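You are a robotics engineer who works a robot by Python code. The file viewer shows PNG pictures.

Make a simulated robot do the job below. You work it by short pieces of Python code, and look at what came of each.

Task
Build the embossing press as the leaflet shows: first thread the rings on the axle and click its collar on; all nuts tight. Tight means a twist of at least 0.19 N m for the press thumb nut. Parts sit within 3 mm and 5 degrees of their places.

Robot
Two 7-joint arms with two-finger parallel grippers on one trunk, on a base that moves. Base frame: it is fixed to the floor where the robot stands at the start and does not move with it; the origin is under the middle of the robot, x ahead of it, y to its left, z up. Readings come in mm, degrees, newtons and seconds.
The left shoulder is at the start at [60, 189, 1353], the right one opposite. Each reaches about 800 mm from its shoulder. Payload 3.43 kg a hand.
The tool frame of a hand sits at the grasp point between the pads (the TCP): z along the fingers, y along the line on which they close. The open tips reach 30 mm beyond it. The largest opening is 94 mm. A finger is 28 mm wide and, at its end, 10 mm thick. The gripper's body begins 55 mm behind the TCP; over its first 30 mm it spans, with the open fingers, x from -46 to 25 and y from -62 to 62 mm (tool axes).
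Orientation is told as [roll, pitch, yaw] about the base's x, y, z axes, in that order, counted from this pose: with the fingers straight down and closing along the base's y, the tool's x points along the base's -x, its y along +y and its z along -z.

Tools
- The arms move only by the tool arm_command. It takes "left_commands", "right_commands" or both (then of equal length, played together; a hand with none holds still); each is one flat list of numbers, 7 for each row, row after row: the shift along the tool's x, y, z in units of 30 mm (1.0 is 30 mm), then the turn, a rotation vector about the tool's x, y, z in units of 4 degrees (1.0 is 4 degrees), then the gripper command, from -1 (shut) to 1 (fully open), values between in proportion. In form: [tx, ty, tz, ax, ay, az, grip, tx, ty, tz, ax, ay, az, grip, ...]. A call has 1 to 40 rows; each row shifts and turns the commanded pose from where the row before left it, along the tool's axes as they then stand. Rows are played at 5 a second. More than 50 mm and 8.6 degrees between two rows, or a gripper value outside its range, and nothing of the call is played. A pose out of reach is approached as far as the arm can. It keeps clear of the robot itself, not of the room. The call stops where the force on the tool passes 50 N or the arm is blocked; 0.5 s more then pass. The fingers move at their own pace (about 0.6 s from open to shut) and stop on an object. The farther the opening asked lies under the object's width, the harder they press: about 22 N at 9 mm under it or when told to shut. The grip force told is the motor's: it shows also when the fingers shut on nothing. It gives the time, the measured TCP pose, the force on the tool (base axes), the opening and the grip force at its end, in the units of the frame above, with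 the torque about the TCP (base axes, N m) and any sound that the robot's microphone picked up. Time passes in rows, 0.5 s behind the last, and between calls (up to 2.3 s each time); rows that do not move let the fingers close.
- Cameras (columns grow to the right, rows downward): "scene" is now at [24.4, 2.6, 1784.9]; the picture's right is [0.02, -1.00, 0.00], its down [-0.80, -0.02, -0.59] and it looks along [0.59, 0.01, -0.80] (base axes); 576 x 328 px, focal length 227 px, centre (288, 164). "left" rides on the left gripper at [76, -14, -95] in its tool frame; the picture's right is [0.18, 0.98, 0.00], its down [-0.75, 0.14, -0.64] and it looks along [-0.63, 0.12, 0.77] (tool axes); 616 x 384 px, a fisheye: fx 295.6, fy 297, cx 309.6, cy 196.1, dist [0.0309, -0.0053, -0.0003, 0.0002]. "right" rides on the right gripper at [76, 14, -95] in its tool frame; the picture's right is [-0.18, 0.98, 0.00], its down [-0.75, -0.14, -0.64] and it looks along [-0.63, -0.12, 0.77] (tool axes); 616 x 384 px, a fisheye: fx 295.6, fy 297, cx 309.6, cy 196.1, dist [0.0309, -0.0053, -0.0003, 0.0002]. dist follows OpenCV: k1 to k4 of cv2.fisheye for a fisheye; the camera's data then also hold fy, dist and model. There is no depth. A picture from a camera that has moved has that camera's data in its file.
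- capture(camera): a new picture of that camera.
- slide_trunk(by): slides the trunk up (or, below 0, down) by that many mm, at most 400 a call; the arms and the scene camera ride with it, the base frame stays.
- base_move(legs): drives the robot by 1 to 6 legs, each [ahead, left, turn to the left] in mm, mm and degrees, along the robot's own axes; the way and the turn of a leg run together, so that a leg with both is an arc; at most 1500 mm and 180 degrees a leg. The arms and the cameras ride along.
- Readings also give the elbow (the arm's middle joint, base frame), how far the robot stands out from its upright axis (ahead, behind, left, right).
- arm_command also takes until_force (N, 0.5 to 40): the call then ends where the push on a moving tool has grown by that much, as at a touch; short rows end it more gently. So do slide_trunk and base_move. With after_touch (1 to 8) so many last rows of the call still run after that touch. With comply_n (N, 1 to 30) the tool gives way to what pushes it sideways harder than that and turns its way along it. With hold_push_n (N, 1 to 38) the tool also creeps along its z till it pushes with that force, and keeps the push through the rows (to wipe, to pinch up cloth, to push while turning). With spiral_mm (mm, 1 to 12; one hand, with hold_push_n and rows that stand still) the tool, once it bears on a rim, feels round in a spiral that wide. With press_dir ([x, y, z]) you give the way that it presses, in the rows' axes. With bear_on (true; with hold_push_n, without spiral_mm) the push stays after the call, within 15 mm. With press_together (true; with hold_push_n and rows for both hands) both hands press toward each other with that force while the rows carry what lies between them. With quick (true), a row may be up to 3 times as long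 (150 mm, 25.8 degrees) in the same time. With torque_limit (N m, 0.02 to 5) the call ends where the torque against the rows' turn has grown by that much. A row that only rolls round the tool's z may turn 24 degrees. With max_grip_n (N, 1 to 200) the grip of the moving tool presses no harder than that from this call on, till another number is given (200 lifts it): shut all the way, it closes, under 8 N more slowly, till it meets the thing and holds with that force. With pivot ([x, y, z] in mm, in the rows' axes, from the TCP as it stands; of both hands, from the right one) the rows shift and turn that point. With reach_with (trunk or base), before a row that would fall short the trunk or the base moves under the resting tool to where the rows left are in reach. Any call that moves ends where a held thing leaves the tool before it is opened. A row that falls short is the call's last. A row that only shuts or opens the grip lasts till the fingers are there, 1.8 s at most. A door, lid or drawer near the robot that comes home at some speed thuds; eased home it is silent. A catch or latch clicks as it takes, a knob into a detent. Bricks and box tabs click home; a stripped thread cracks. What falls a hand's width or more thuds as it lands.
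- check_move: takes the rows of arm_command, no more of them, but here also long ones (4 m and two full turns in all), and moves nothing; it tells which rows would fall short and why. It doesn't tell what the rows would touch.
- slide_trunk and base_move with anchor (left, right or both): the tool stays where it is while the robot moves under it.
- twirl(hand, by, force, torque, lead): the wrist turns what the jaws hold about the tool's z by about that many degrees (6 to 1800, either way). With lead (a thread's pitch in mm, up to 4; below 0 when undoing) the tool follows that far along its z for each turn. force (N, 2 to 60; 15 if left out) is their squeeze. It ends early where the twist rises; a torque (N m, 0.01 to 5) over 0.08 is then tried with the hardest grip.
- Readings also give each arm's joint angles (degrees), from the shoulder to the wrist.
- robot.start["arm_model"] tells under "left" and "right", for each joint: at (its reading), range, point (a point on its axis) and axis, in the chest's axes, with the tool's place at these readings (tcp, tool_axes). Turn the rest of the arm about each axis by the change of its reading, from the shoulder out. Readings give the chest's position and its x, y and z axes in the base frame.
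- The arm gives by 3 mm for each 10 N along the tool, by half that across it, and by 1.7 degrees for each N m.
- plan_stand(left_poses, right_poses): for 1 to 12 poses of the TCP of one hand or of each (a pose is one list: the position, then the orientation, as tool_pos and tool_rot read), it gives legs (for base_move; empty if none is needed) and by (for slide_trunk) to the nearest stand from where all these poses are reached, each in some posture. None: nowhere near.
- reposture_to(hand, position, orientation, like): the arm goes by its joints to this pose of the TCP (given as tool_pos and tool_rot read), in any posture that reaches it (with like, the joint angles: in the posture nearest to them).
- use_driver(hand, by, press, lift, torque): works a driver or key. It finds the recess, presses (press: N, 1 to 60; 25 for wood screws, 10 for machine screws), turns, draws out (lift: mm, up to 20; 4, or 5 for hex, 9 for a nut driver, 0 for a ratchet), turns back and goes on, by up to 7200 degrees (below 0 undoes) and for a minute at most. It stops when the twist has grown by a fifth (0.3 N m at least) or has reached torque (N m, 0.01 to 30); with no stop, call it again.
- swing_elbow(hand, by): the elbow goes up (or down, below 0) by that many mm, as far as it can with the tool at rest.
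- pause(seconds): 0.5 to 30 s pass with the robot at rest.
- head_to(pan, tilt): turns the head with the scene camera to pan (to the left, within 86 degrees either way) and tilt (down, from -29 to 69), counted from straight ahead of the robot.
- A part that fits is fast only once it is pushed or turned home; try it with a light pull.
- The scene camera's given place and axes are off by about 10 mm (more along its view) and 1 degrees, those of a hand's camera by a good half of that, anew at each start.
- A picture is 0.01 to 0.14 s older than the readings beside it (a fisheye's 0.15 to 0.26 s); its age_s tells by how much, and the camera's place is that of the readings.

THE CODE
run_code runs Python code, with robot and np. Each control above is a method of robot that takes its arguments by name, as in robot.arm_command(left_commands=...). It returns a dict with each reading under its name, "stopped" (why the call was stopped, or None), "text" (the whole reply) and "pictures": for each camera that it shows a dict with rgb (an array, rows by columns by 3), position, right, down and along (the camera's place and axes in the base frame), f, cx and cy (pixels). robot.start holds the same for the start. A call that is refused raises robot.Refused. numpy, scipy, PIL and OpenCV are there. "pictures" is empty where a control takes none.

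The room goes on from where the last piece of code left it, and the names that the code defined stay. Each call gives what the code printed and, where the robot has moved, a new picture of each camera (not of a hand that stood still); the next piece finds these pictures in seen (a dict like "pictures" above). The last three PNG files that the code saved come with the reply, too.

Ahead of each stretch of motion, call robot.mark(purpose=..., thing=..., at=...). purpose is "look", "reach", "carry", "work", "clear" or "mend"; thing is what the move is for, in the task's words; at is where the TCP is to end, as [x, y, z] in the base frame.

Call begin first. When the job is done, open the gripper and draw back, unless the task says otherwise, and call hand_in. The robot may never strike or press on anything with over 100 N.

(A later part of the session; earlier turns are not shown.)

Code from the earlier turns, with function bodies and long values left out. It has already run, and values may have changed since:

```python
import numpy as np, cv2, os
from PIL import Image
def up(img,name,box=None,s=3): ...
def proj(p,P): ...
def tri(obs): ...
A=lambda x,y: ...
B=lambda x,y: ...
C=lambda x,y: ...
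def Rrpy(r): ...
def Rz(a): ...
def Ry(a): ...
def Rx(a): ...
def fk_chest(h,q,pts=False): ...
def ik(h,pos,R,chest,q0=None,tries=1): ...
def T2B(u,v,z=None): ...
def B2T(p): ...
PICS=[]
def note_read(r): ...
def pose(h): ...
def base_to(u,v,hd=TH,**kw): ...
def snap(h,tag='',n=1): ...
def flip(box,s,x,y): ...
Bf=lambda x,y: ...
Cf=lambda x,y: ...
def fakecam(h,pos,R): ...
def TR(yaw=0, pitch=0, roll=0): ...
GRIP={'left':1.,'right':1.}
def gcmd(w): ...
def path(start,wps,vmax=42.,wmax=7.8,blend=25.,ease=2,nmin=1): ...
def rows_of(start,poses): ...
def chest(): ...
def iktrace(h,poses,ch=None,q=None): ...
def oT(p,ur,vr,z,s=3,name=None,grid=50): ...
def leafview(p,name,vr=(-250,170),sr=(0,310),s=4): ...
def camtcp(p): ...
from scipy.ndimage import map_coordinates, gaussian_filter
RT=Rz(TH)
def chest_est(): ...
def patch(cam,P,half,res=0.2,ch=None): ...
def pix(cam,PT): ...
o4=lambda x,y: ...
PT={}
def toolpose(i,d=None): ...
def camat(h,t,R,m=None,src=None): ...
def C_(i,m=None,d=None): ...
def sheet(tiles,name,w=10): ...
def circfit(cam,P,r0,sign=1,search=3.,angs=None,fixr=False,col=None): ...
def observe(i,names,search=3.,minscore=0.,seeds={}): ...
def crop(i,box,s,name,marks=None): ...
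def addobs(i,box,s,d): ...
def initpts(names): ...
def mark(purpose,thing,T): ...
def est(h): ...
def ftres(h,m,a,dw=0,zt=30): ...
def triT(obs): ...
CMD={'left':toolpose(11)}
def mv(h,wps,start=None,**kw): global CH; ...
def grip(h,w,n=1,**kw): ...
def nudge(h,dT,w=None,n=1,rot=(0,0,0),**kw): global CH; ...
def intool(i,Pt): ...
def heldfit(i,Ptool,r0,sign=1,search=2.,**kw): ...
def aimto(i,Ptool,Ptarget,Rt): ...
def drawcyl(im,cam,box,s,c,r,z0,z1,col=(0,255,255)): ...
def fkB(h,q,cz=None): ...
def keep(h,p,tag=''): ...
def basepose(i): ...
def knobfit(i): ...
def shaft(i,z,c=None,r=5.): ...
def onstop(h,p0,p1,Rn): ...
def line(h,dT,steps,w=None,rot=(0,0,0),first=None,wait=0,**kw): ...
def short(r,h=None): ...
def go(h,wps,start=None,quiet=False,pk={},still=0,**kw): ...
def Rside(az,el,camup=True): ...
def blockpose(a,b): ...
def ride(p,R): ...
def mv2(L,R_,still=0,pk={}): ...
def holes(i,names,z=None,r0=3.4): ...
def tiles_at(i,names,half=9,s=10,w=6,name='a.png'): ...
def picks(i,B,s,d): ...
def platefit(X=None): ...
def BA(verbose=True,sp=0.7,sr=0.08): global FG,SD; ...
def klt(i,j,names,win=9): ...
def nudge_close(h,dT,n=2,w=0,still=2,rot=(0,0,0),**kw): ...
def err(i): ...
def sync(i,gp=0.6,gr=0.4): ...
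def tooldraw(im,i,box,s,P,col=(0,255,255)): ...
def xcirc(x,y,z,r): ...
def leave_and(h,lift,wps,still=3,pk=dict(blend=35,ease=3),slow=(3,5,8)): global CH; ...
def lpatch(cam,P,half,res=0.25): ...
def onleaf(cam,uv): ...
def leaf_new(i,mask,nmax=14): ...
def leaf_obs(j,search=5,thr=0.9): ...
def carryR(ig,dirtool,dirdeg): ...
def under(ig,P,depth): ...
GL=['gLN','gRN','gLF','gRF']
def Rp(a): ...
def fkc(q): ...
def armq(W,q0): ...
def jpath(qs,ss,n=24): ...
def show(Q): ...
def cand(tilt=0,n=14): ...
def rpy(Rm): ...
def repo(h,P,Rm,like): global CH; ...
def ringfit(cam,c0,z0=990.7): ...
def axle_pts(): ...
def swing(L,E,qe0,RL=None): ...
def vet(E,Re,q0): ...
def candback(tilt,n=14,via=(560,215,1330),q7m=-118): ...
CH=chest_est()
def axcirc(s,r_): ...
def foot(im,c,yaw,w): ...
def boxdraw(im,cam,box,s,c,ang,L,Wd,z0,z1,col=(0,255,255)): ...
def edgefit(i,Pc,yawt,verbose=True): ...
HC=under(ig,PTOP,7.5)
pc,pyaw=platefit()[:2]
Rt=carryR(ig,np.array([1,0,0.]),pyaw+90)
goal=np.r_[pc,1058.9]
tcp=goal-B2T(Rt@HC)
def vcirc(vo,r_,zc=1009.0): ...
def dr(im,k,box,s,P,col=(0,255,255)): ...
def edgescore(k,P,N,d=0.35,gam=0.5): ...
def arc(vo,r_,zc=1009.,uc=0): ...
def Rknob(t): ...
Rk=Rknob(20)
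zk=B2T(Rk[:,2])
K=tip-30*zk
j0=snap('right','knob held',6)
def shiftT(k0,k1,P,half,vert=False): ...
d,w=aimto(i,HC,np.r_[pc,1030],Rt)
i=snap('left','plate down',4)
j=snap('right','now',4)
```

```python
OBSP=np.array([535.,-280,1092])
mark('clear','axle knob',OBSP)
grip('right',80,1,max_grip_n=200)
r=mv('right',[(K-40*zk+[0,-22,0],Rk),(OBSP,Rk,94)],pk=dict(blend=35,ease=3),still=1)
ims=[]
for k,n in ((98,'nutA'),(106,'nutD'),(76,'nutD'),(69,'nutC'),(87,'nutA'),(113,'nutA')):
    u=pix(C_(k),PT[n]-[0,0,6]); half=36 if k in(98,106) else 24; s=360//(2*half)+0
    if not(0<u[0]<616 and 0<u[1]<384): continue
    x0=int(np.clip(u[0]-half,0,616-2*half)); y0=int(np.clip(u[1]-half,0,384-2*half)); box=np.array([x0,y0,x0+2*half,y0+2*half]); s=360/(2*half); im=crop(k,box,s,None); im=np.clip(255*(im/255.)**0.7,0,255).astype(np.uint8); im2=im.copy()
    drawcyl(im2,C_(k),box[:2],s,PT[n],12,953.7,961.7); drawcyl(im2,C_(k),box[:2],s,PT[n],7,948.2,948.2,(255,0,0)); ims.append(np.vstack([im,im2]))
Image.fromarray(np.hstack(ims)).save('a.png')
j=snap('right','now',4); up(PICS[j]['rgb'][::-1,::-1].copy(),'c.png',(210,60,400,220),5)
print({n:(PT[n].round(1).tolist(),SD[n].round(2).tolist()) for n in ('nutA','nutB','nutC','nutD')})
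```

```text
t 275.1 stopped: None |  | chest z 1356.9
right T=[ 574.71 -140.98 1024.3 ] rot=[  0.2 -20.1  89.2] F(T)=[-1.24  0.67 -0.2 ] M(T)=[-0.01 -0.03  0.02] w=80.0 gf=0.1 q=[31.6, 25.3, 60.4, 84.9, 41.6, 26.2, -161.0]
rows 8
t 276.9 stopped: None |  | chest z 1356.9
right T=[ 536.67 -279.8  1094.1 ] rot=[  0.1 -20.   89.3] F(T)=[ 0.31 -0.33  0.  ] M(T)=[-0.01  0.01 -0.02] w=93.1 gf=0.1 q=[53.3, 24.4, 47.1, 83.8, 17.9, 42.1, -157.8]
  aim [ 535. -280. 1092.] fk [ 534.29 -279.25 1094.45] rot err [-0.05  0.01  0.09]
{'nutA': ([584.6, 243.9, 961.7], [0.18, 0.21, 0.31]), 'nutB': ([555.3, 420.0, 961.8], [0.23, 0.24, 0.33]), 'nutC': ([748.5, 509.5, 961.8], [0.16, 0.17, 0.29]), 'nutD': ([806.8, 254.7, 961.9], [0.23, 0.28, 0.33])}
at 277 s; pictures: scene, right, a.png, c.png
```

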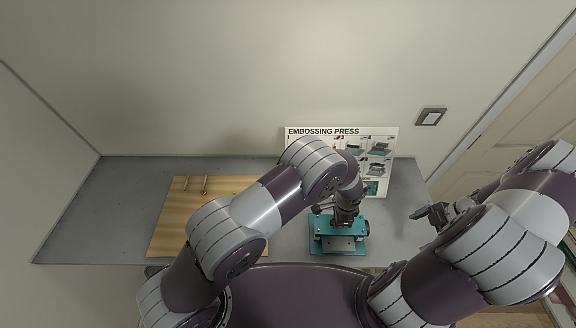

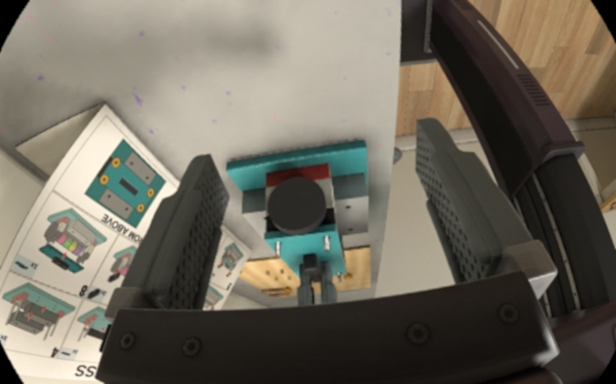

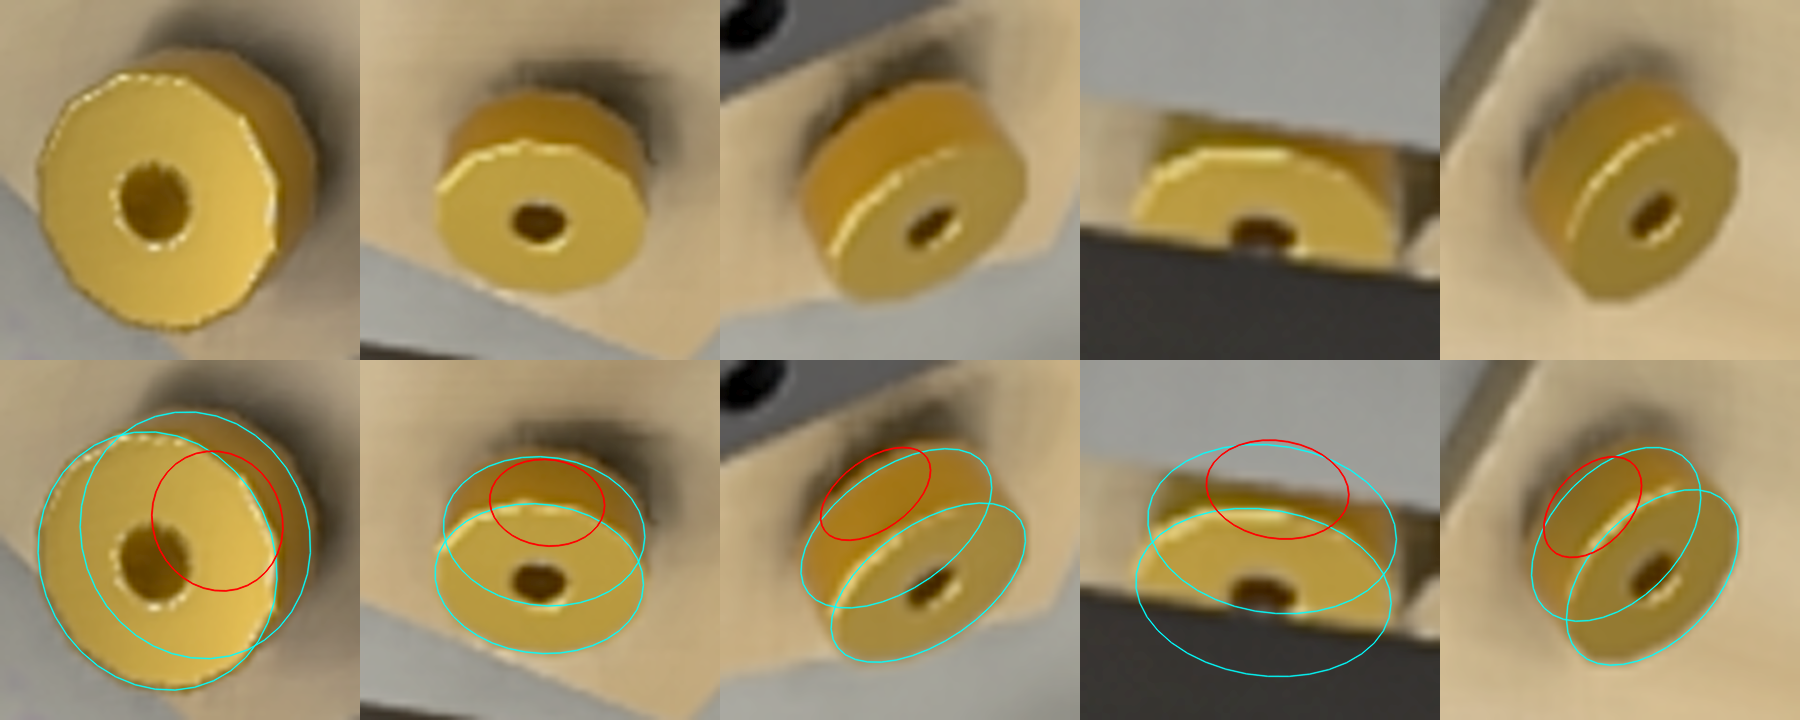

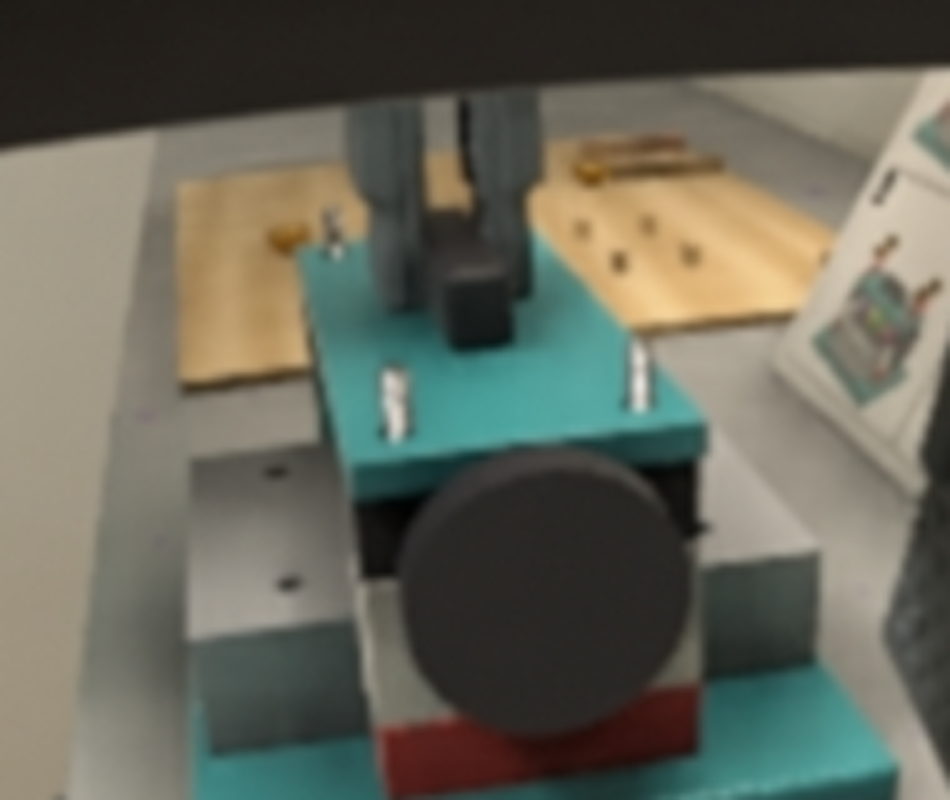

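```python
print([(k,PICS[k]['cam'],PICS[k]['t']) for k in range(126,len(PICS))])
k=132; im=PICS[k]['rgb'][::-1,::-1]
Image.fromarray(np.hstack([cv2.resize(im[88:132,218:248],None,fx=18,fy=18,interpolation=cv2.INTER_LANCZOS4),cv2.resize(im[78:122,322:352],None,fx=18,fy=18,interpolation=cv2.INTER_LANCZOS4)])).save('a.png')
for kk in (132,131,113,104):
  for n in ('rRN','rRF','rLN','rLF'):
    cam=C_(kk); u=pix(cam,PT[n])
    if not(0<u[0]<616 and 0<u[1]<384) or np.linalg.norm(B2T(cam['position'])-PT[n])>165: continue
    zs=np.arange(1039,1050.5,.1); best=None
    for du in np.arange(-3,3.1,.5):
        P=np.c_[np.full(len(zs),PT[n][0]+du),np.full(len(zs),PT[n][1]),zs]; uv=proj(cam,P@RT.T); v=map_coordinates(PICS[kk]['rgb'].astype(float).mean(-1),[uv[:,1],uv[:,0]],order=3); v=v-np.polyval(np.polyfit(zs-1045,v,3),zs-1045)
        pit=np.arange(0.8,3,.02); amp=np.array([abs((v*np.hanning(len(v))*np.exp(2j*np.pi*zs/p_)).sum())/len(v)*4 for p_ in pit]); c=(amp.max(),pit[amp.argmax()],du); best=c if best is None or c>best else best
    print(kk,n,np.round(best,2),'px/mm',round(np.linalg.norm(uv[0]-uv[-1])/11.4,2))
```

```text
[(126, 'right', 268.6), (127, 'scene', 268.6), (128, 'right', 270.3), (129, 'right', 271.8), (130, 'left', 271.8), (131, 'left', 273.9), (132, 'right', 273.9), (133, 'right', 276.9)]
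132 rRN [11.57  2.98 -2.  ] px/mm 2.05
132 rRF [6.64 1.56 0.  ] px/mm 1.98
131 rLF [ 3.48  2.98 -0.5 ] px/mm 0.75
113 rLN [ 4.86  2.98 -3.  ] px/mm 1.45
113 rLF [ 3.79  2.72 -3.  ] px/mm 1.5
104 rRN [13.92  2.98 -3.  ] px/mm 1.45
104 rRF [4.75 2.84 3.  ] px/mm 1.49
at 277 s; pictures: a.png
```

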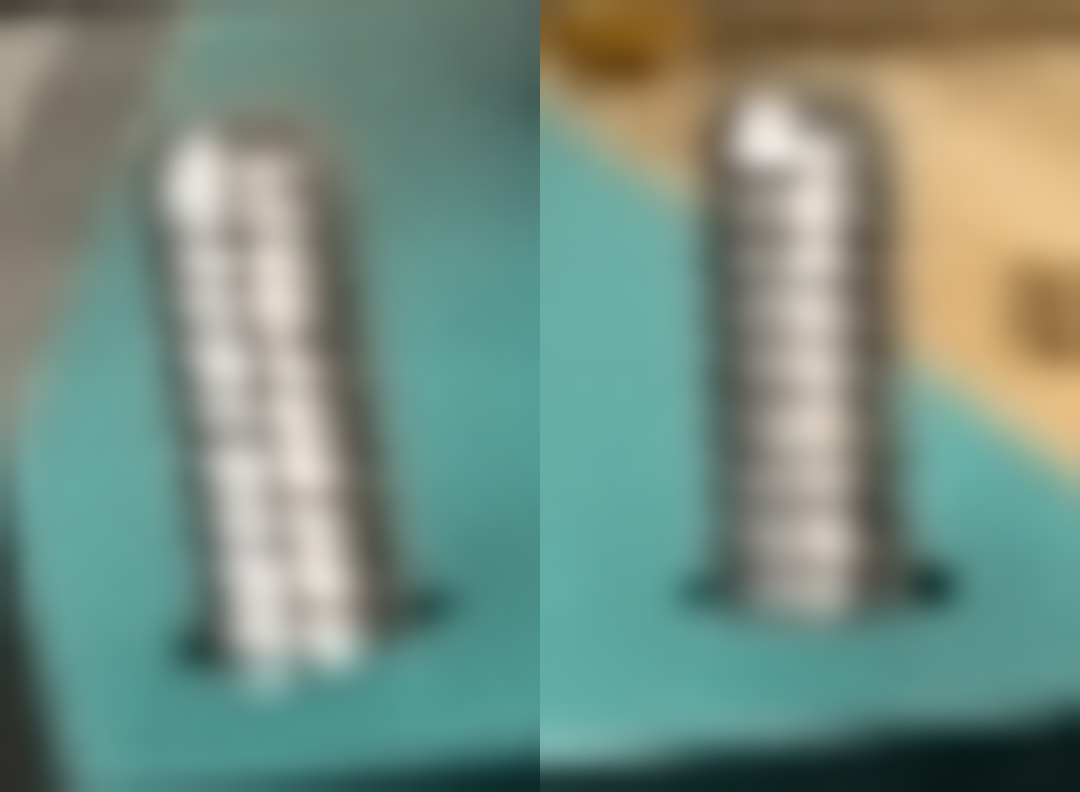

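```python
mark('clear','top plate',(577,-16,1105))
grip('left',36,1)
def tonut(n,yaw,via,liftz=1105,bias=(0.7,0,-0.5),w=40):
    Rg=TR(yaw); tgt=np.r_[PT[n][:2],984.5]+bias
    mark('reach','thumb nut',tgt)
    r=leave_and('left',liftz,via+[(tgt+[0,-4,48],Rg,w),(tgt+[0,0,25],Rg,w),(tgt,Rg,w)],pk=dict(blend=35,ease=4))
    i=snap('left',n,4); print(i,err(i)); return i
i=tonut('nutA',0,[((580,130,1100),TR(-45),40)])
T=observe(i,['nutA','nutD','nutB'],3.,0.5); sheet(T,'a.png',7); print(leaf_obs(i)); BA(i); print(intool(i,PT['nutA']))
j=snap('right','now',4); up(PICS[j]['rgb'][::-1,::-1].copy(),'c.png',(210,60,400,220),5)
```

```text
t 277.9 stopped: None |  | chest z 1356.9
left T=[ 576.84  -16.13 1071.3 ] rot=[ -0.2   0.6 -90.6] F(T)=[-0.21  0.36  0.3 ] M(T)=[ 0.02  0.02 -0.04] w=36.0 gf=0.0 q=[-52.4, 46.5, 20.3, 84.4, -0.4, 29.3, -38.0]
rows 23
t 282.6 stopped: None |  | chest z 1360.1
left T=[585.8  245.49 983.7 ] rot=[ 0.   0.1 -0.1] F(T)=[-0.43 -0.65 -0.2 ] M(T)=[-0.01 -0.01 -0.02] w=40.0 gf=0.0 q=[-16.9, 44.6, 37.0, 103.2, -0.4, -4.8, 17.1]
134 (array([-0.52,  0.76,  0.2 ]), array([ 0.03,  0.07, -0.07]))
10
mount L [-5.17  4.73  0.74  0.09 -0.2  -0.77] plate (array([576.73, -27.01]), np.float64(-0.7042115743164777)) tips z 1051.9
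134 left 12 rms 0.08 [-0.03 -0.11  0.26 -0.02 -0.01  0.02] []
[ 0.1  -0.62 22.8 ]
at 283 s; pictures: scene, left, a.png, c.png
```

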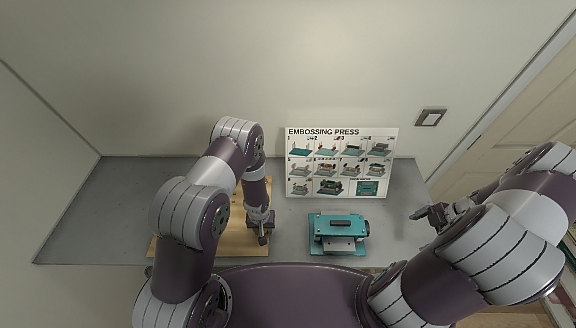

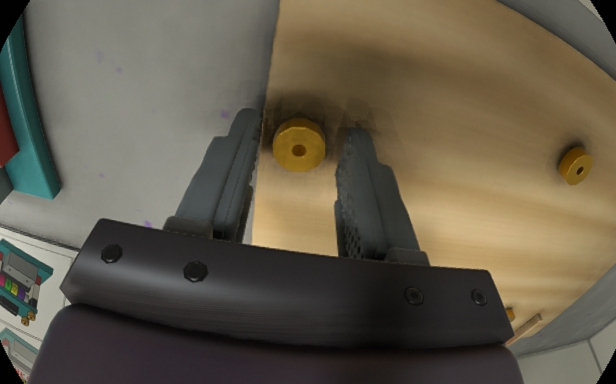

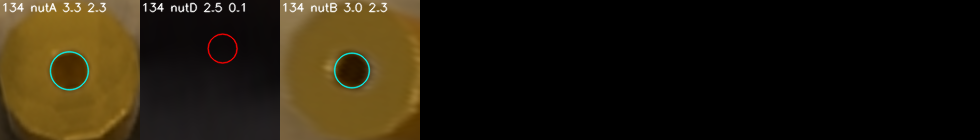

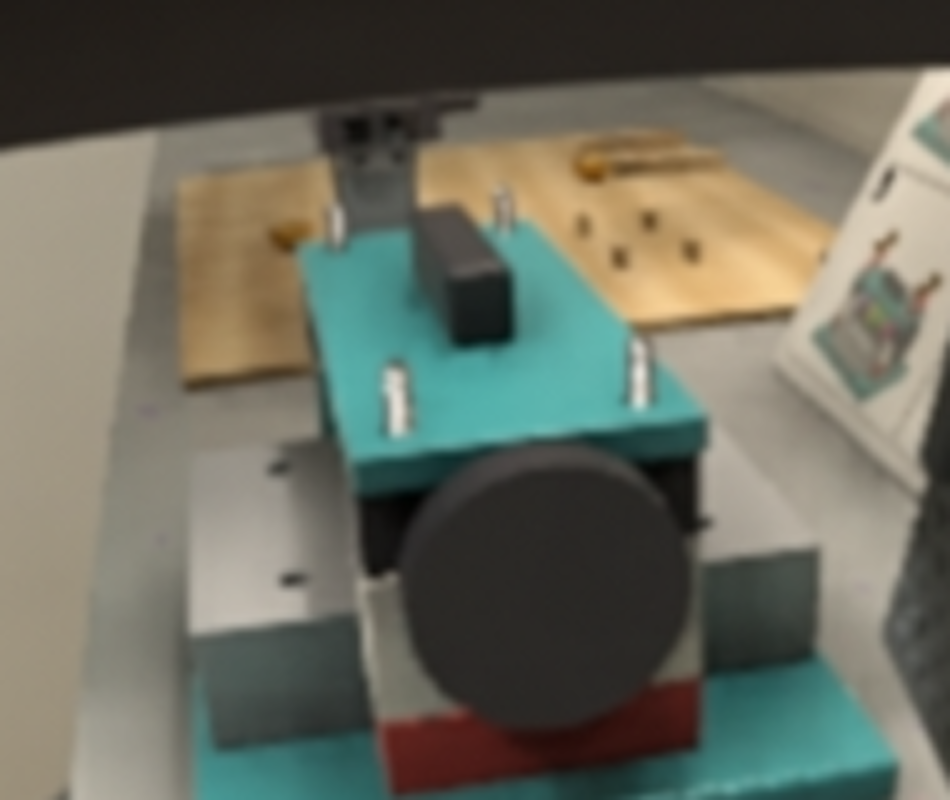

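```python
def takenut(i,n,others=()):
    t=B2T(toolpose(i)[0]); d=np.r_[(PT[n]-t)[:2],np.clip(983.2-t[2],-3,0)]; print(d)
    nudge_close('left',d,1 if np.abs(d).max()<1.6 else 2)
    ig=snap('left',n+' held',4); print(ig,err(ig)); observe(ig,list(others),3.,0.8); leaf_obs(ig); BA(ig)
    P=intool(ig,PT[n]); Q,r_,s=heldfit(ig,P,3.2); print('pred',P,'seen',Q,r_,s); Q2,r2,s2=heldfit(ig,Q,12,-1,1.,angs=np.r_[np.arange(-130,-49,5)+0,np.arange(50,131,5)]); print('rim',Q2,r2,s2)
    return ig,Q
ig,NT=takenut(i,'nutA',['nutB'])
HC=under(ig,NT,13.6); print(HC)
box=np.array([260,105,345,190]); im=crop(ig,box,8,None); a=np.radians(np.arange(0,361,10))
for r_ in (3.2,12): tooldraw(im,ig,box,8,NT+np.c_[r_*np.cos(a),r_*np.sin(a),0*a])
Image.fromarray(im).save('a.png')
```

```text
[-0.12 -0.61 -1.26]
t 283.7 stopped: None |  | chest z 1360.1
left T=[585.83 243.62 983.5 ] rot=[ 0.1  0.1 -0.1] F(T)=[ 0.01 -0.73  0.2 ] M(T)=[ 0.02 -0.01  0.03] w=23.9 gf=22.1 q=[-17.2, 44.8, 37.0, 102.9, 0.2, -4.6, 16.8]
136 (array([-0.45, -0.45,  1.06]), array([ 0.12,  0.15, -0.12]))
mount L [-5.19  4.73  0.76  0.09 -0.2  -0.77] plate (array([576.73, -27.02]), np.float64(-0.7041338906185667)) tips z 1051.9
136 left 11 rms 0.07 [ 0.28  0.29 -0.19 -0.02 -0.01  0.04] []
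pred [ 0.33  0.76 21.96] seen [ 0.26  0.03 21.96] 3.2812217412789946 1.777377395276706
rim [ 1.56  0.06 21.96] 11.106290475871177 0.81350612901378
[ 0.22  0.01 35.56]
at 284 s; pictures: scene, left, a.png
```

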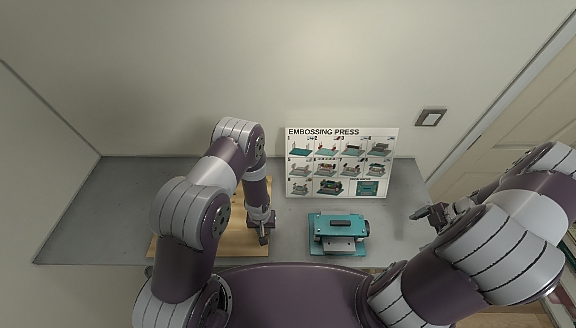

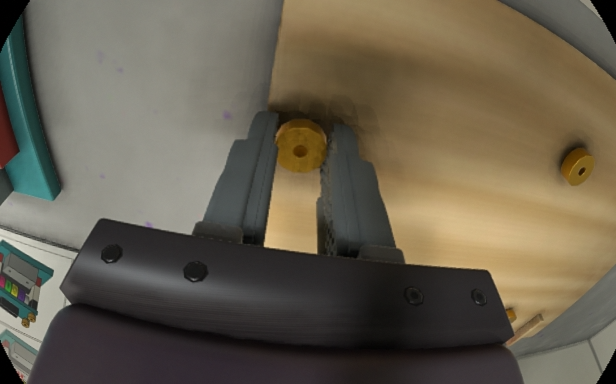

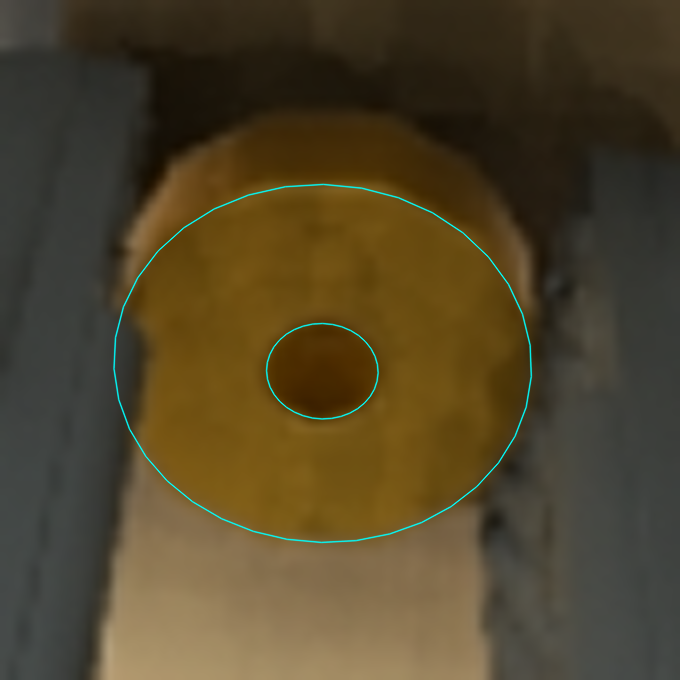

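```python
def rodxy(n):
    pc,pyaw=platefit()[:2]; return pc+Rz(pyaw)[:2,:2]@[25 if n[2]=='F' else -25,75 if n[1]=='L' else -75]
def carrynut(rod,yaw,via,bias,lift=1040):
    global goal,Rt,tcp
    Rt=TR(yaw); goal=np.r_[rodxy(rod),1051.9]; tcp=goal+[0,0,5]-B2T(Rt@HC)
    mark('carry','thumb nut',tcp-[0,0,5]); aim=tcp+bias
    r=leave_and('left',lift,via+[(aim+[0,10,12],Rt),(aim,Rt)],pk=dict(blend=35,ease=4))
    return looknut('over '+rod)
def looknut(tag,names=GL):
    i=snap('left',tag,4); print(i,err(i)); T=observe(i,names,2.,1.5); print(leaf_obs(i)); BA(i)
    if T: sheet(T,'a.png',7)
    Q=heldfit(i,NT,3.2); print('bore',Q); print('to go',aimto(i,HC,goal,Rt)); return i
i=carrynut('rRF',50,[((592,110,1112),TR(18)),((599,-50,1112),TR(44))],(0.8,0.8,-1.0))
j=snap('right','now',4); up(PICS[j]['rgb'][::-1,::-1].copy(),'c.png',(250,70,380,180),7)
```

```text
rows 20
t 287.8 stopped: None |  | chest z 1360.3
left T=[ 601.91 -102.89 1095.1 ] rot=[ 0.3  0.2 49.7] F(T)=[ 0.28  0.81 -0.2 ] M(T)=[-0.    0.01  0.02] w=23.9 gf=22.5 q=[-56.0, 60.6, 8.6, 64.5, 0.3, 46.3, 105.4]
137 (array([-0.3 , -2.33,  2.92]), array([-0.01,  0.26, -0.33]))
11
mount L [-5.2   4.73  0.76  0.1  -0.19 -0.77] plate (array([576.73, -27.01]), np.float64(-0.7049282714320431)) tips z 1051.9
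137 left 13 rms 0.15 [-0.13 -0.22  0.04 -0.04 -0.    0.01] []
bore (array([ 0.55,  0.13, 21.96]), np.float64(3.658756739740875), np.float64(3.639617413054831))
to go (array([-0.38,  1.75, -6.96]), array([ 0.06, -0.25,  0.31]))
at 288 s; pictures: scene, left, a.png, c.png
```

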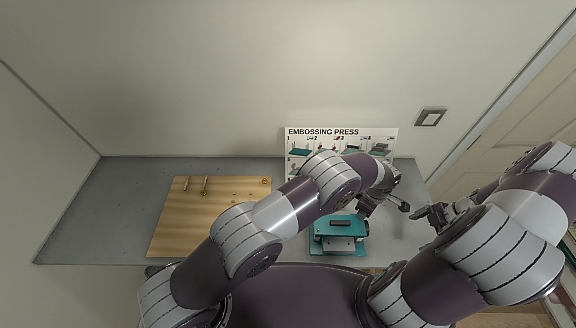

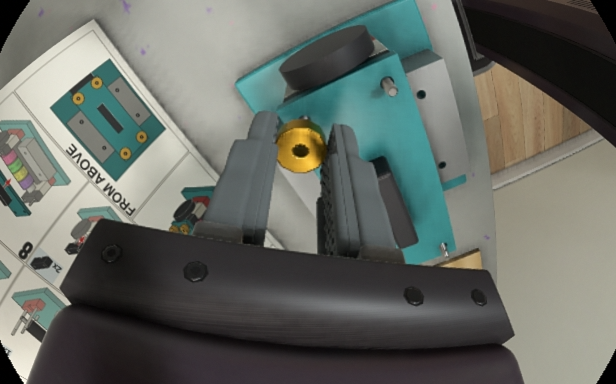

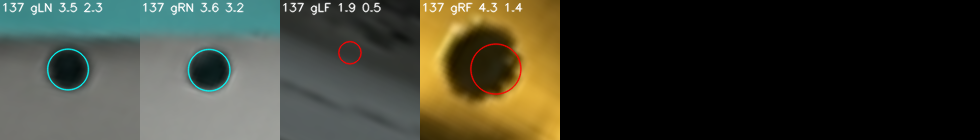

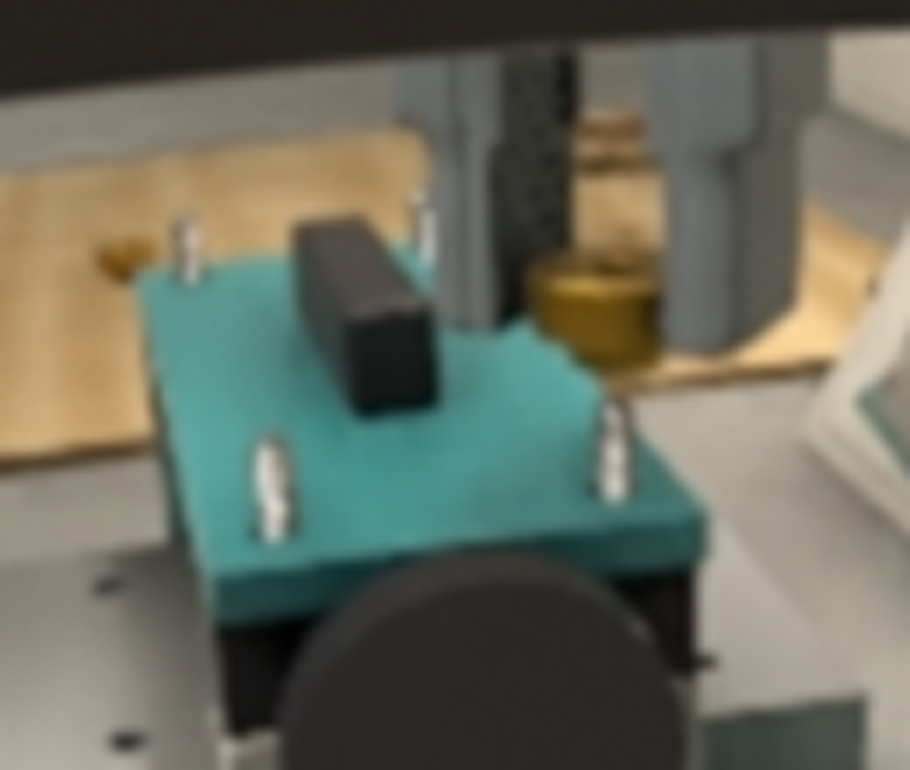

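```python
r=nudge('left',(-0.2,0.9,-4.0),n=3,rot=(0,-0.15,0),still=2)
i=looknut('at tip',['gLN','gRN'])
```

```text
t 288.9 stopped: None |  | chest z 1360.3
left T=[ 602.23 -101.85 1090.3 ] rot=[-0.1 -0.2 50.2] F(T)=[ 0.6   0.07 -1.3 ] M(T)=[ 0.01  0.   -0.01] w=23.9 gf=22.1 q=[-56.0, 60.6, 9.0, 65.0, -0.3, 45.2, 106.3]
  aim [ 601.56 -100.45 1087.46] fk [ 600.96 -101.19 1090.69] rot err [ 0.07 -0.12  0.13]
139 (array([ 0.09, -1.44,  2.79]), array([ 0.08, -0.08,  0.2 ]))
11
mount L [-5.2   4.73  0.75  0.1  -0.19 -0.77] plate (array([576.74, -27.01]), np.float64(-0.7045417040715166)) tips z 1051.9
139 left 13 rms 0.09 [-0.16 -0.15 -0.24 -0.04  0.01 -0.02] []
bore (array([ 0.55,  0.14, 21.96]), np.float64(3.6807104537944126), np.float64(3.7074774266885706))
to go (array([-0.53, -0.1 , -2.55]), array([-0.04,  0.22, -0.18]))
at 289 s; pictures: scene, left, a.png
```

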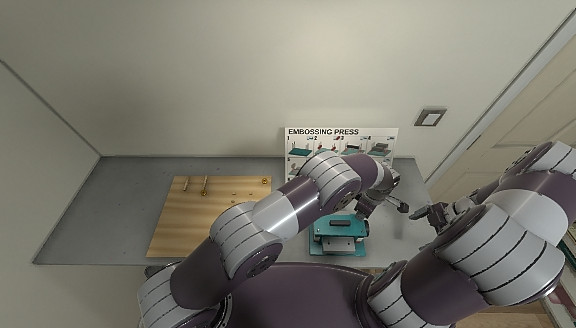

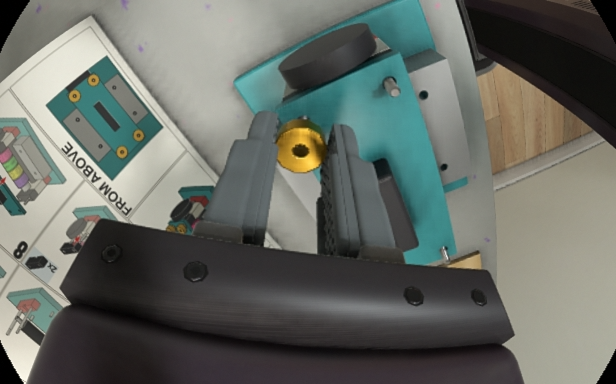

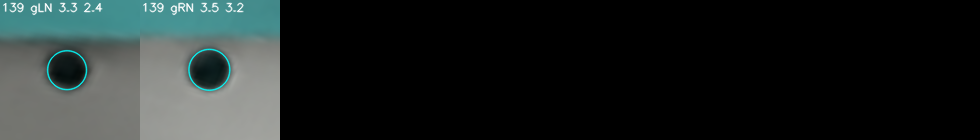

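```python
r=line('left',(0,0,-15),[0.7,1,1,1,1,1,1,1.5,1.5,1.5,2,2],first=(-0.4,-0.1,0),until_force=3)
i=looknut('on tip',['gLN','gRN'])
j=snap('right','now',4); up(PICS[j]['rgb'][::-1,::-1].copy(),'c.png',(250,70,380,180),7)
```

```text
t 291.5 stopped: stopped in row 10 (left hand): the force on the tool changed by as much as was asked; the commanded pose now lies on the row's line, as far along as the tool got |  | chest z 1359.9
left T=[ 600.8  -100.92 1080.8 ] rot=[-0.1 -0.1 50.2] F(T)=[-0.2 -1.1  0.3] M(T)=[-0.04  0.02 -0.04] w=23.9 gf=21.7 q=[-56.0, 61.4, 9.4, 64.7, -0.2, 44.3, 106.2]
  aim [ 601.16 -100.55 1072.46] cmd [ 601.16 -100.55 1079.85] fk [ 600.12 -100.4  1081.59] rot err [ 0.03 -0.06  0.1 ]
140 (array([-0.35, -0.24,  1.54]), array([ 0.02, -0.05,  0.16]))
11
mount L [-5.19  4.73  0.72  0.1  -0.19 -0.77] plate (array([576.73, -26.99]), np.float64(-0.7046013809114001)) tips z 1051.9
140 left 13 rms 0.16 [ 0.03 -0.73 -0.45 -0.03 -0.01  0.  ] []
bore (array([ 0.58,  0.2 , 21.96]), np.float64(3.6309232497768122), np.float64(3.551717863317124))
to go (array([ 0.12, -0.64,  6.52]), array([ 0.01,  0.21, -0.16]))
at 292 s; pictures: scene, left, a.png, c.png
```

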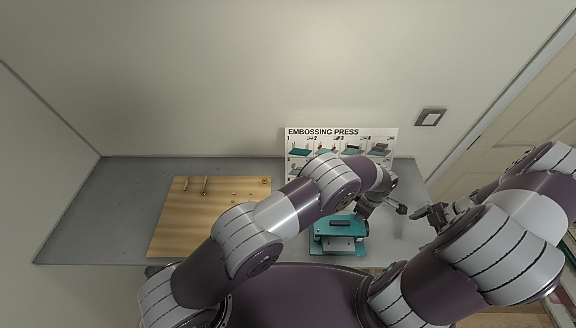

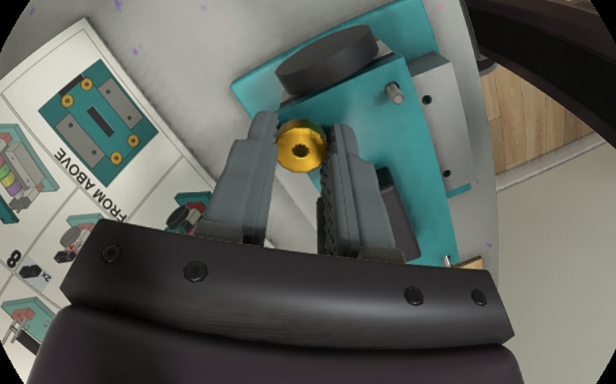

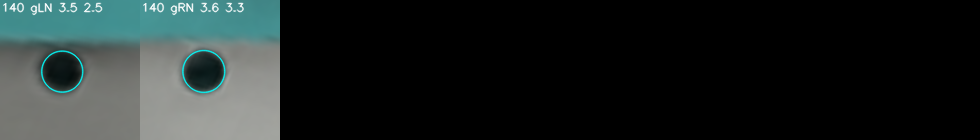

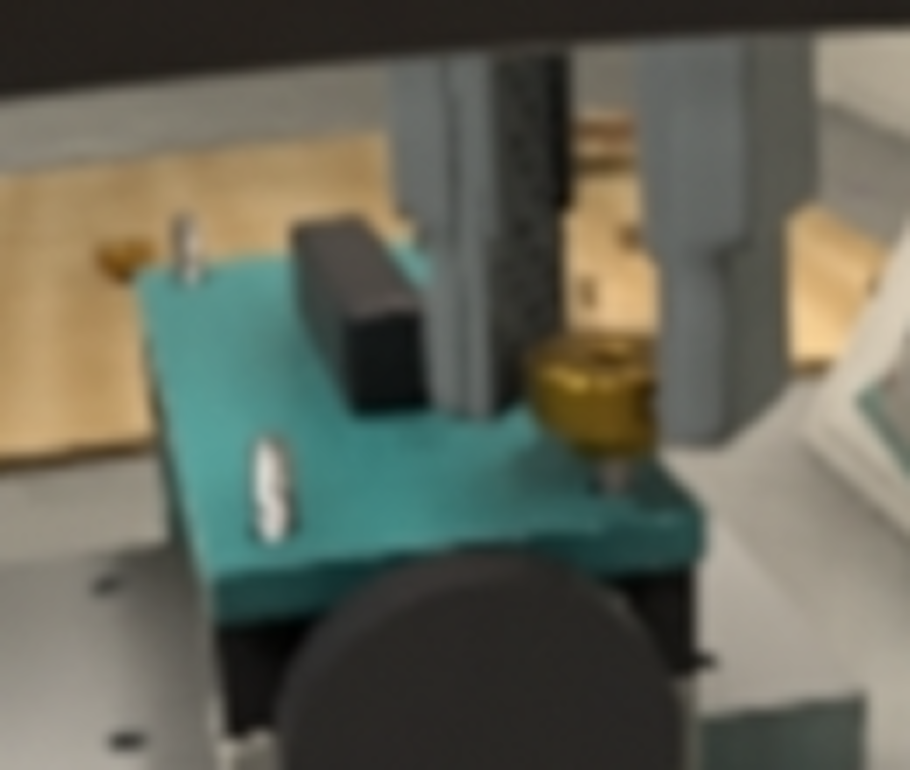

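```python
def startnut(first,n=8,push=3):
    p,R=CMD['left']; rows=rows_of((p,R),[(p+RT@np.array(first,float),R,-1)])
    for a in [3]+[5.9]*(n-2)+[4]: rows+=[0,0,0,0,0,a,-1]
    r=note_read(robot.arm_command(left_commands=rows,hold_push_n=push,torque_limit=0.15)); short(r,'left'); CMD['left']=est('left'); GRIP['left']=-1.; print(B2T(CMD['left'][0])); return r
mark('work','thumb nut',np.r_[goal[:2],1073.5])
r=startnut((0.1,-0.5,0))
i=snap('left','started',4); print(i,leaf_obs(i)); BA(i); print(B2T(toolpose(i)[0]), B2T(toolpose(i)[0]+toolpose(i)[1]@HC)-goal, heldfit(i,NT,3.2))
j=snap('right','now',4); up(PICS[j]['rgb'][::-1,::-1].copy(),'c.png',(250,70,380,180),7)
```

```text
t 293.8 stopped: None |  | chest z 1360.0
left T=[ 600.87 -102.57 1077.7 ] rot=[   0.    -0.3 -119.9] F(T)=[-1.34 -3.94  2.7 ] M(T)=[-0.14  0.01  0.01] w=23.9 gf=22.7 q=[-55.9, 61.2, 11.0, 63.1, 0.4, 44.3, -64.3]
[ 600.54 -102.05 1078.59]
142 0
mount L [-5.19  4.73  0.72  0.1  -0.19 -0.77] plate (array([576.73, -26.99]), np.float64(-0.7046042695460883)) tips z 1051.9
[ 600.85 -102.17 1078.04] [ 0.09  0.19 -9.42] (array([ 0.49,  0.16, 21.96]), np.float64(3.220388910809411), np.float64(1.6746594928585603))
at 294 s; pictures: scene, left, c.png
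```

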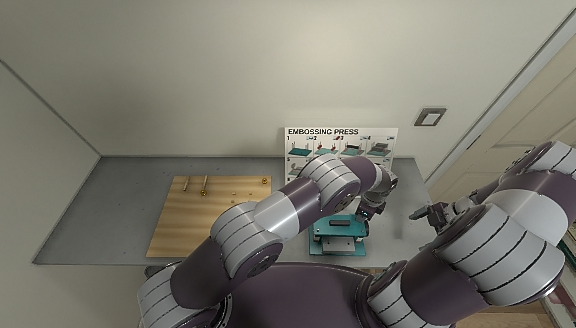

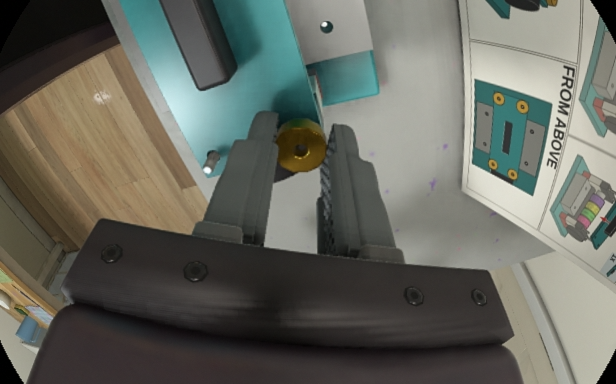

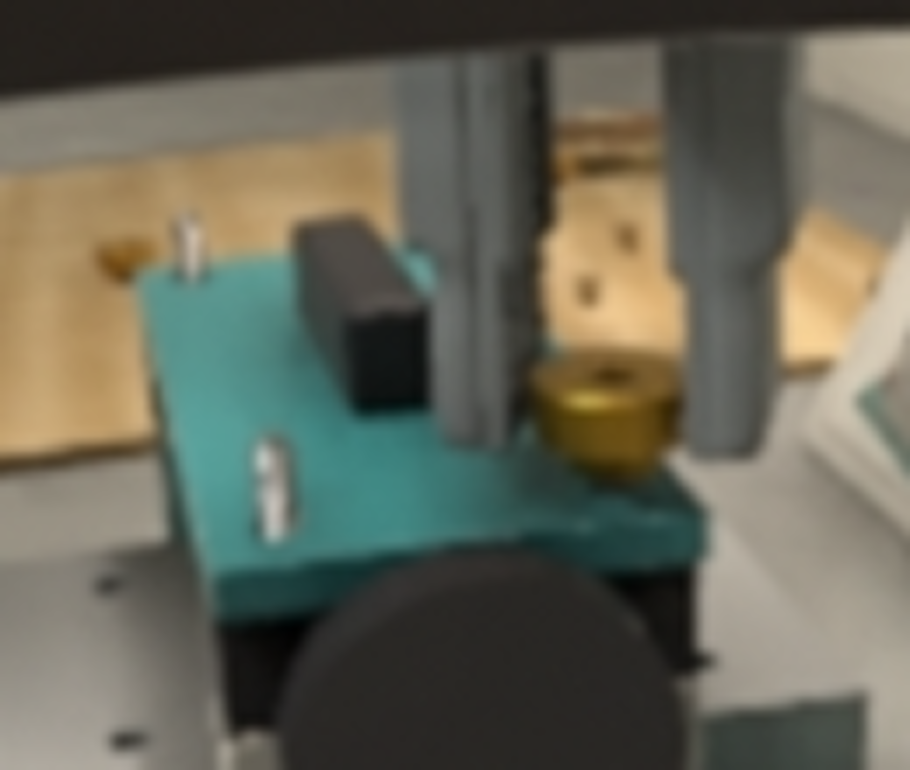

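```python
def twirl(by=1800,torque=0.27,lead=1.5,force=15):
    global CH
    r=note_read(robot.twirl(hand='left',by=by,force=force,torque=torque,lead=lead)); print(r['text'].split('\n')[0]); short(r,'left'); CH=chest_est()
    CMD['left']=est('left'); GRIP['left']=gcmd(r['left_grip_width']); print(B2T(CMD['left'][0])); return r
r=twirl()
i=snap('left','twirled',4); print(i,leaf_obs(i)); BA(i); print(B2T(toolpose(i)[0]))
j=snap('right','now',4); up(PICS[j]['rgb'][::-1,::-1].copy(),'c.png',(250,70,380,180),7)
```

```text
t: 357.7
t 357.7 stopped: None | fingers rolled: 1170.0 / strokes: 8 | chest z 1359.9
left T=[ 601.38 -102.52 1073.6 ] rot=[ -0.3  -0.2 150. ] F(T)=[-0.21  0.36  0.  ] M(T)=[0.02 0.02 0.01] w=38.1 gf=0.0 q=[-56.1, 59.1, 18.5, 56.1, -0.1, 46.5, -153.9]
[ 600.54 -102.47 1074.36]
144 0
mount L [-5.19  4.73  0.72  0.1  -0.19 -0.77] plate (array([576.73, -26.99]), np.float64(-0.7046045780940269)) tips z 1051.9
[ 600.64 -102.77 1073.92]
at 358 s; pictures: scene, left, c.png
```

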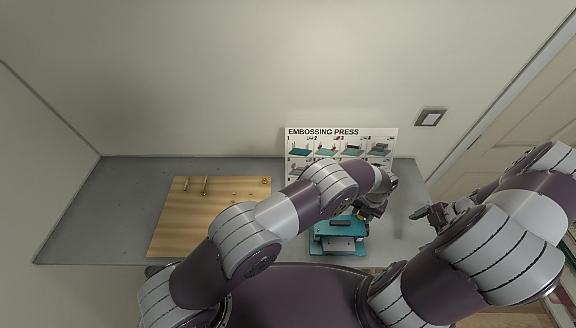

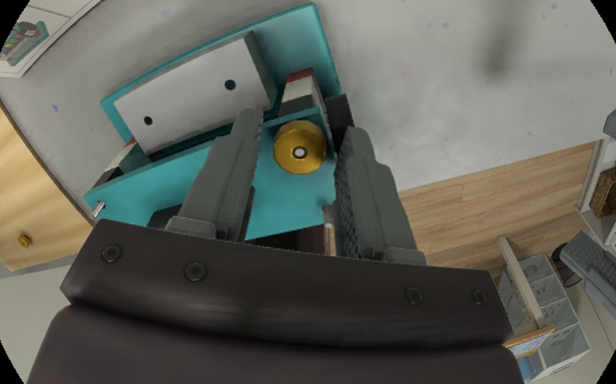

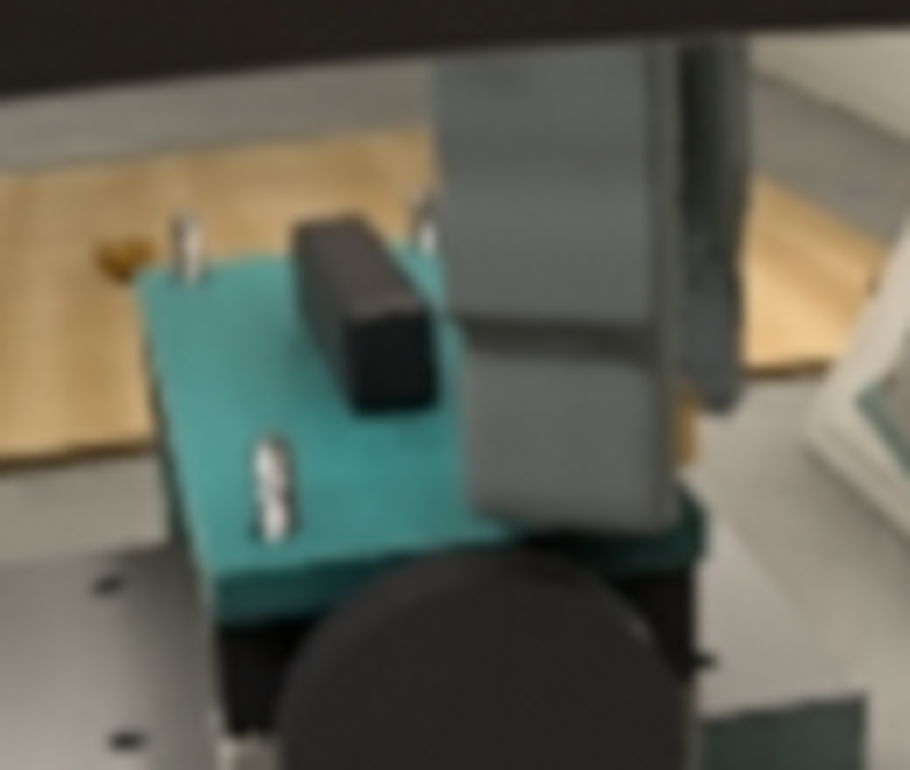

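```python
print(r['text'])
def nutheight(i,rod):
    cam=C_(i); P0=np.r_[rodxy(rod),1052.0]
    out=[]
    for z in np.arange(1050,1056,.25):
        P=np.r_[P0[:2],z]; a=np.radians(np.arange(0,360,6)); N=np.c_[np.cos(a),np.sin(a),0*a]
        I=gaussian_filter(cam['rgb'].astype(float),(.6,.6,0)); g=(I[...,0]-I[...,2])/(I.sum(-1)+30); f=lambda Q:(lambda u:map_coordinates(g,[u[:,1],u[:,0]],order=1))(proj(cam,Q@RT.T))
        out.append((f(P+11.8*N)-f(P+12.6*N)).mean())
    return np.arange(1050,1056,.25)[np.argmax(out)]
box=np.array([260,105,345,190]); im=crop(i,box,8,None); drawcyl(im,C_(i),box[:2],8,rodxy('rRF'),12,1052,1052); drawcyl(im,C_(i),box[:2],8,rodxy('rRF'),2.6,1051.9,1051.9); Image.fromarray(im).save('a.png'); print(nutheight(i,'rRF'))
```

```text
t: 357.7
left_tool_pos: [547.5, -269.1, 1073.6]
left_tool_rot: [-0.3, -0.2, 133.5]
left_ft_force: [-0.1, 0.4, 0.0]
left_mean force: [-0.06, 0.31, -0.19]
left_wrist_torque: [0.02, 0.01, 0.01]
left_grip_width: 38.1
left_finger_force: 0.0
left_joint angles: [-56.1, 59.1, 18.5, 56.1, -0.1, 46.5, -153.9]
left_elbow: [478.1, -57.2, 1442.6]
right_tool_pos: [435.4, -420.6, 1093.8]
right_tool_rot: [0.2, -19.8, 73.0]
right_ft_force: [1.3, -0.5, 0.4]
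right_mean force: [-0.11, -0.28, -0.01]
right_wrist_torque: [0.04, 0.01, -0.04]
right_grip_width: 93.1
right_finger_force: 0.1
right_joint angles: [53.2, 24.2, 48.5, 82.8, 17.9, 41.9, -157.7]
right_elbow: [362.7, -349.2, 1519.6]
trunk travel left (down, up): [-933.0, 57.0]
robot x, y, heading: [279.8, 63.5, -16.4]
stands out: [450.0, 261.0, 277.0, 555.0]
chest position: [280.6, 59.1, 1359.9]
chest axes: [[0.959, -0.2832, -0.0012], [0.2832, 0.959, 0.0023], [0.0005, -0.0025, 1.0]]
head pan, tilt: [1.4, 53.4]
fingers rolled: 1170.0
strokes: 8
1052.5
at 358 s; pictures: a.png
```

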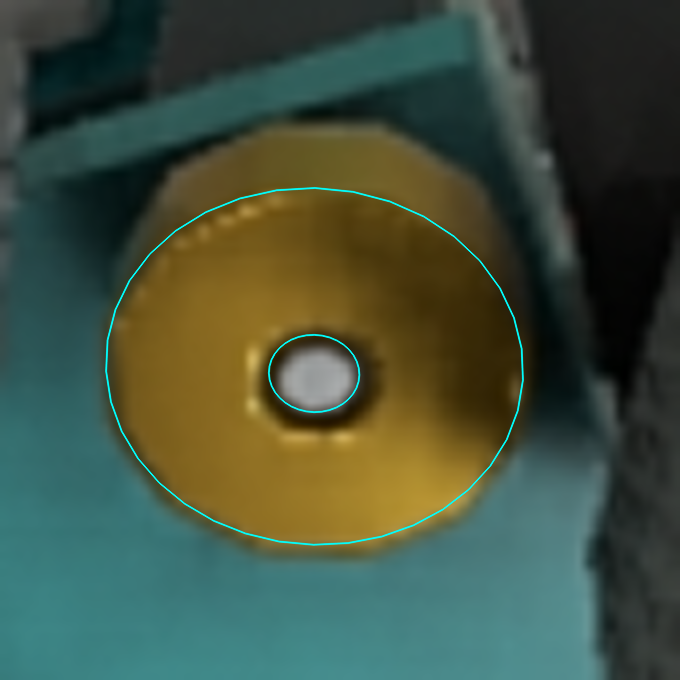

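```python
r=twirl(720)
i=snap('left','twirled',4); print(i,leaf_obs(i)); observe(i,GL,2.,1.5); BA(i); print(B2T(toolpose(i)[0]))
box=np.array([260,105,345,190]); im=crop(i,box,8,None); drawcyl(im,C_(i),box[:2],8,rodxy('rRF'),12,1052,1052); drawcyl(im,C_(i),box[:2],8,rodxy('rRF'),2.6,1051.9,1051.9); Image.fromarray(im).save('a.png'); print(nutheight(i,'rRF'))
j=snap('right','now',4); up(PICS[j]['rgb'][::-1,::-1].copy(),'c.png',(250,70,380,180),7)
```

```text
t: 411.9
t 411.9 stopped: None | fingers rolled: 720.0 / strokes: 6 | chest z 1359.9
left T=[ 601.23 -102.36 1071.  ] rot=[ -0.4   0.3 -29.7] F(T)=[ 0.37 -0.2   0.1 ] M(T)=[0.01 0.   0.03] w=38.3 gf=0.1 q=[-55.9, 58.9, 19.4, 55.6, 0.7, 46.2, 25.7]
[ 600.07 -102.29 1071.99]
146 11
mount L [-5.19  4.73  0.72  0.1  -0.19 -0.77] plate (array([576.73, -26.98]), np.float64(-0.704149769930901)) tips z 1051.9
146 left 11 rms 0.09 [-0.09 -0.16 -0.28 -0.02  0.01  0.  ] []
[ 600.26 -102.62 1071.92]
1051.25
at 412 s; pictures: scene, left, a.png, c.png
```

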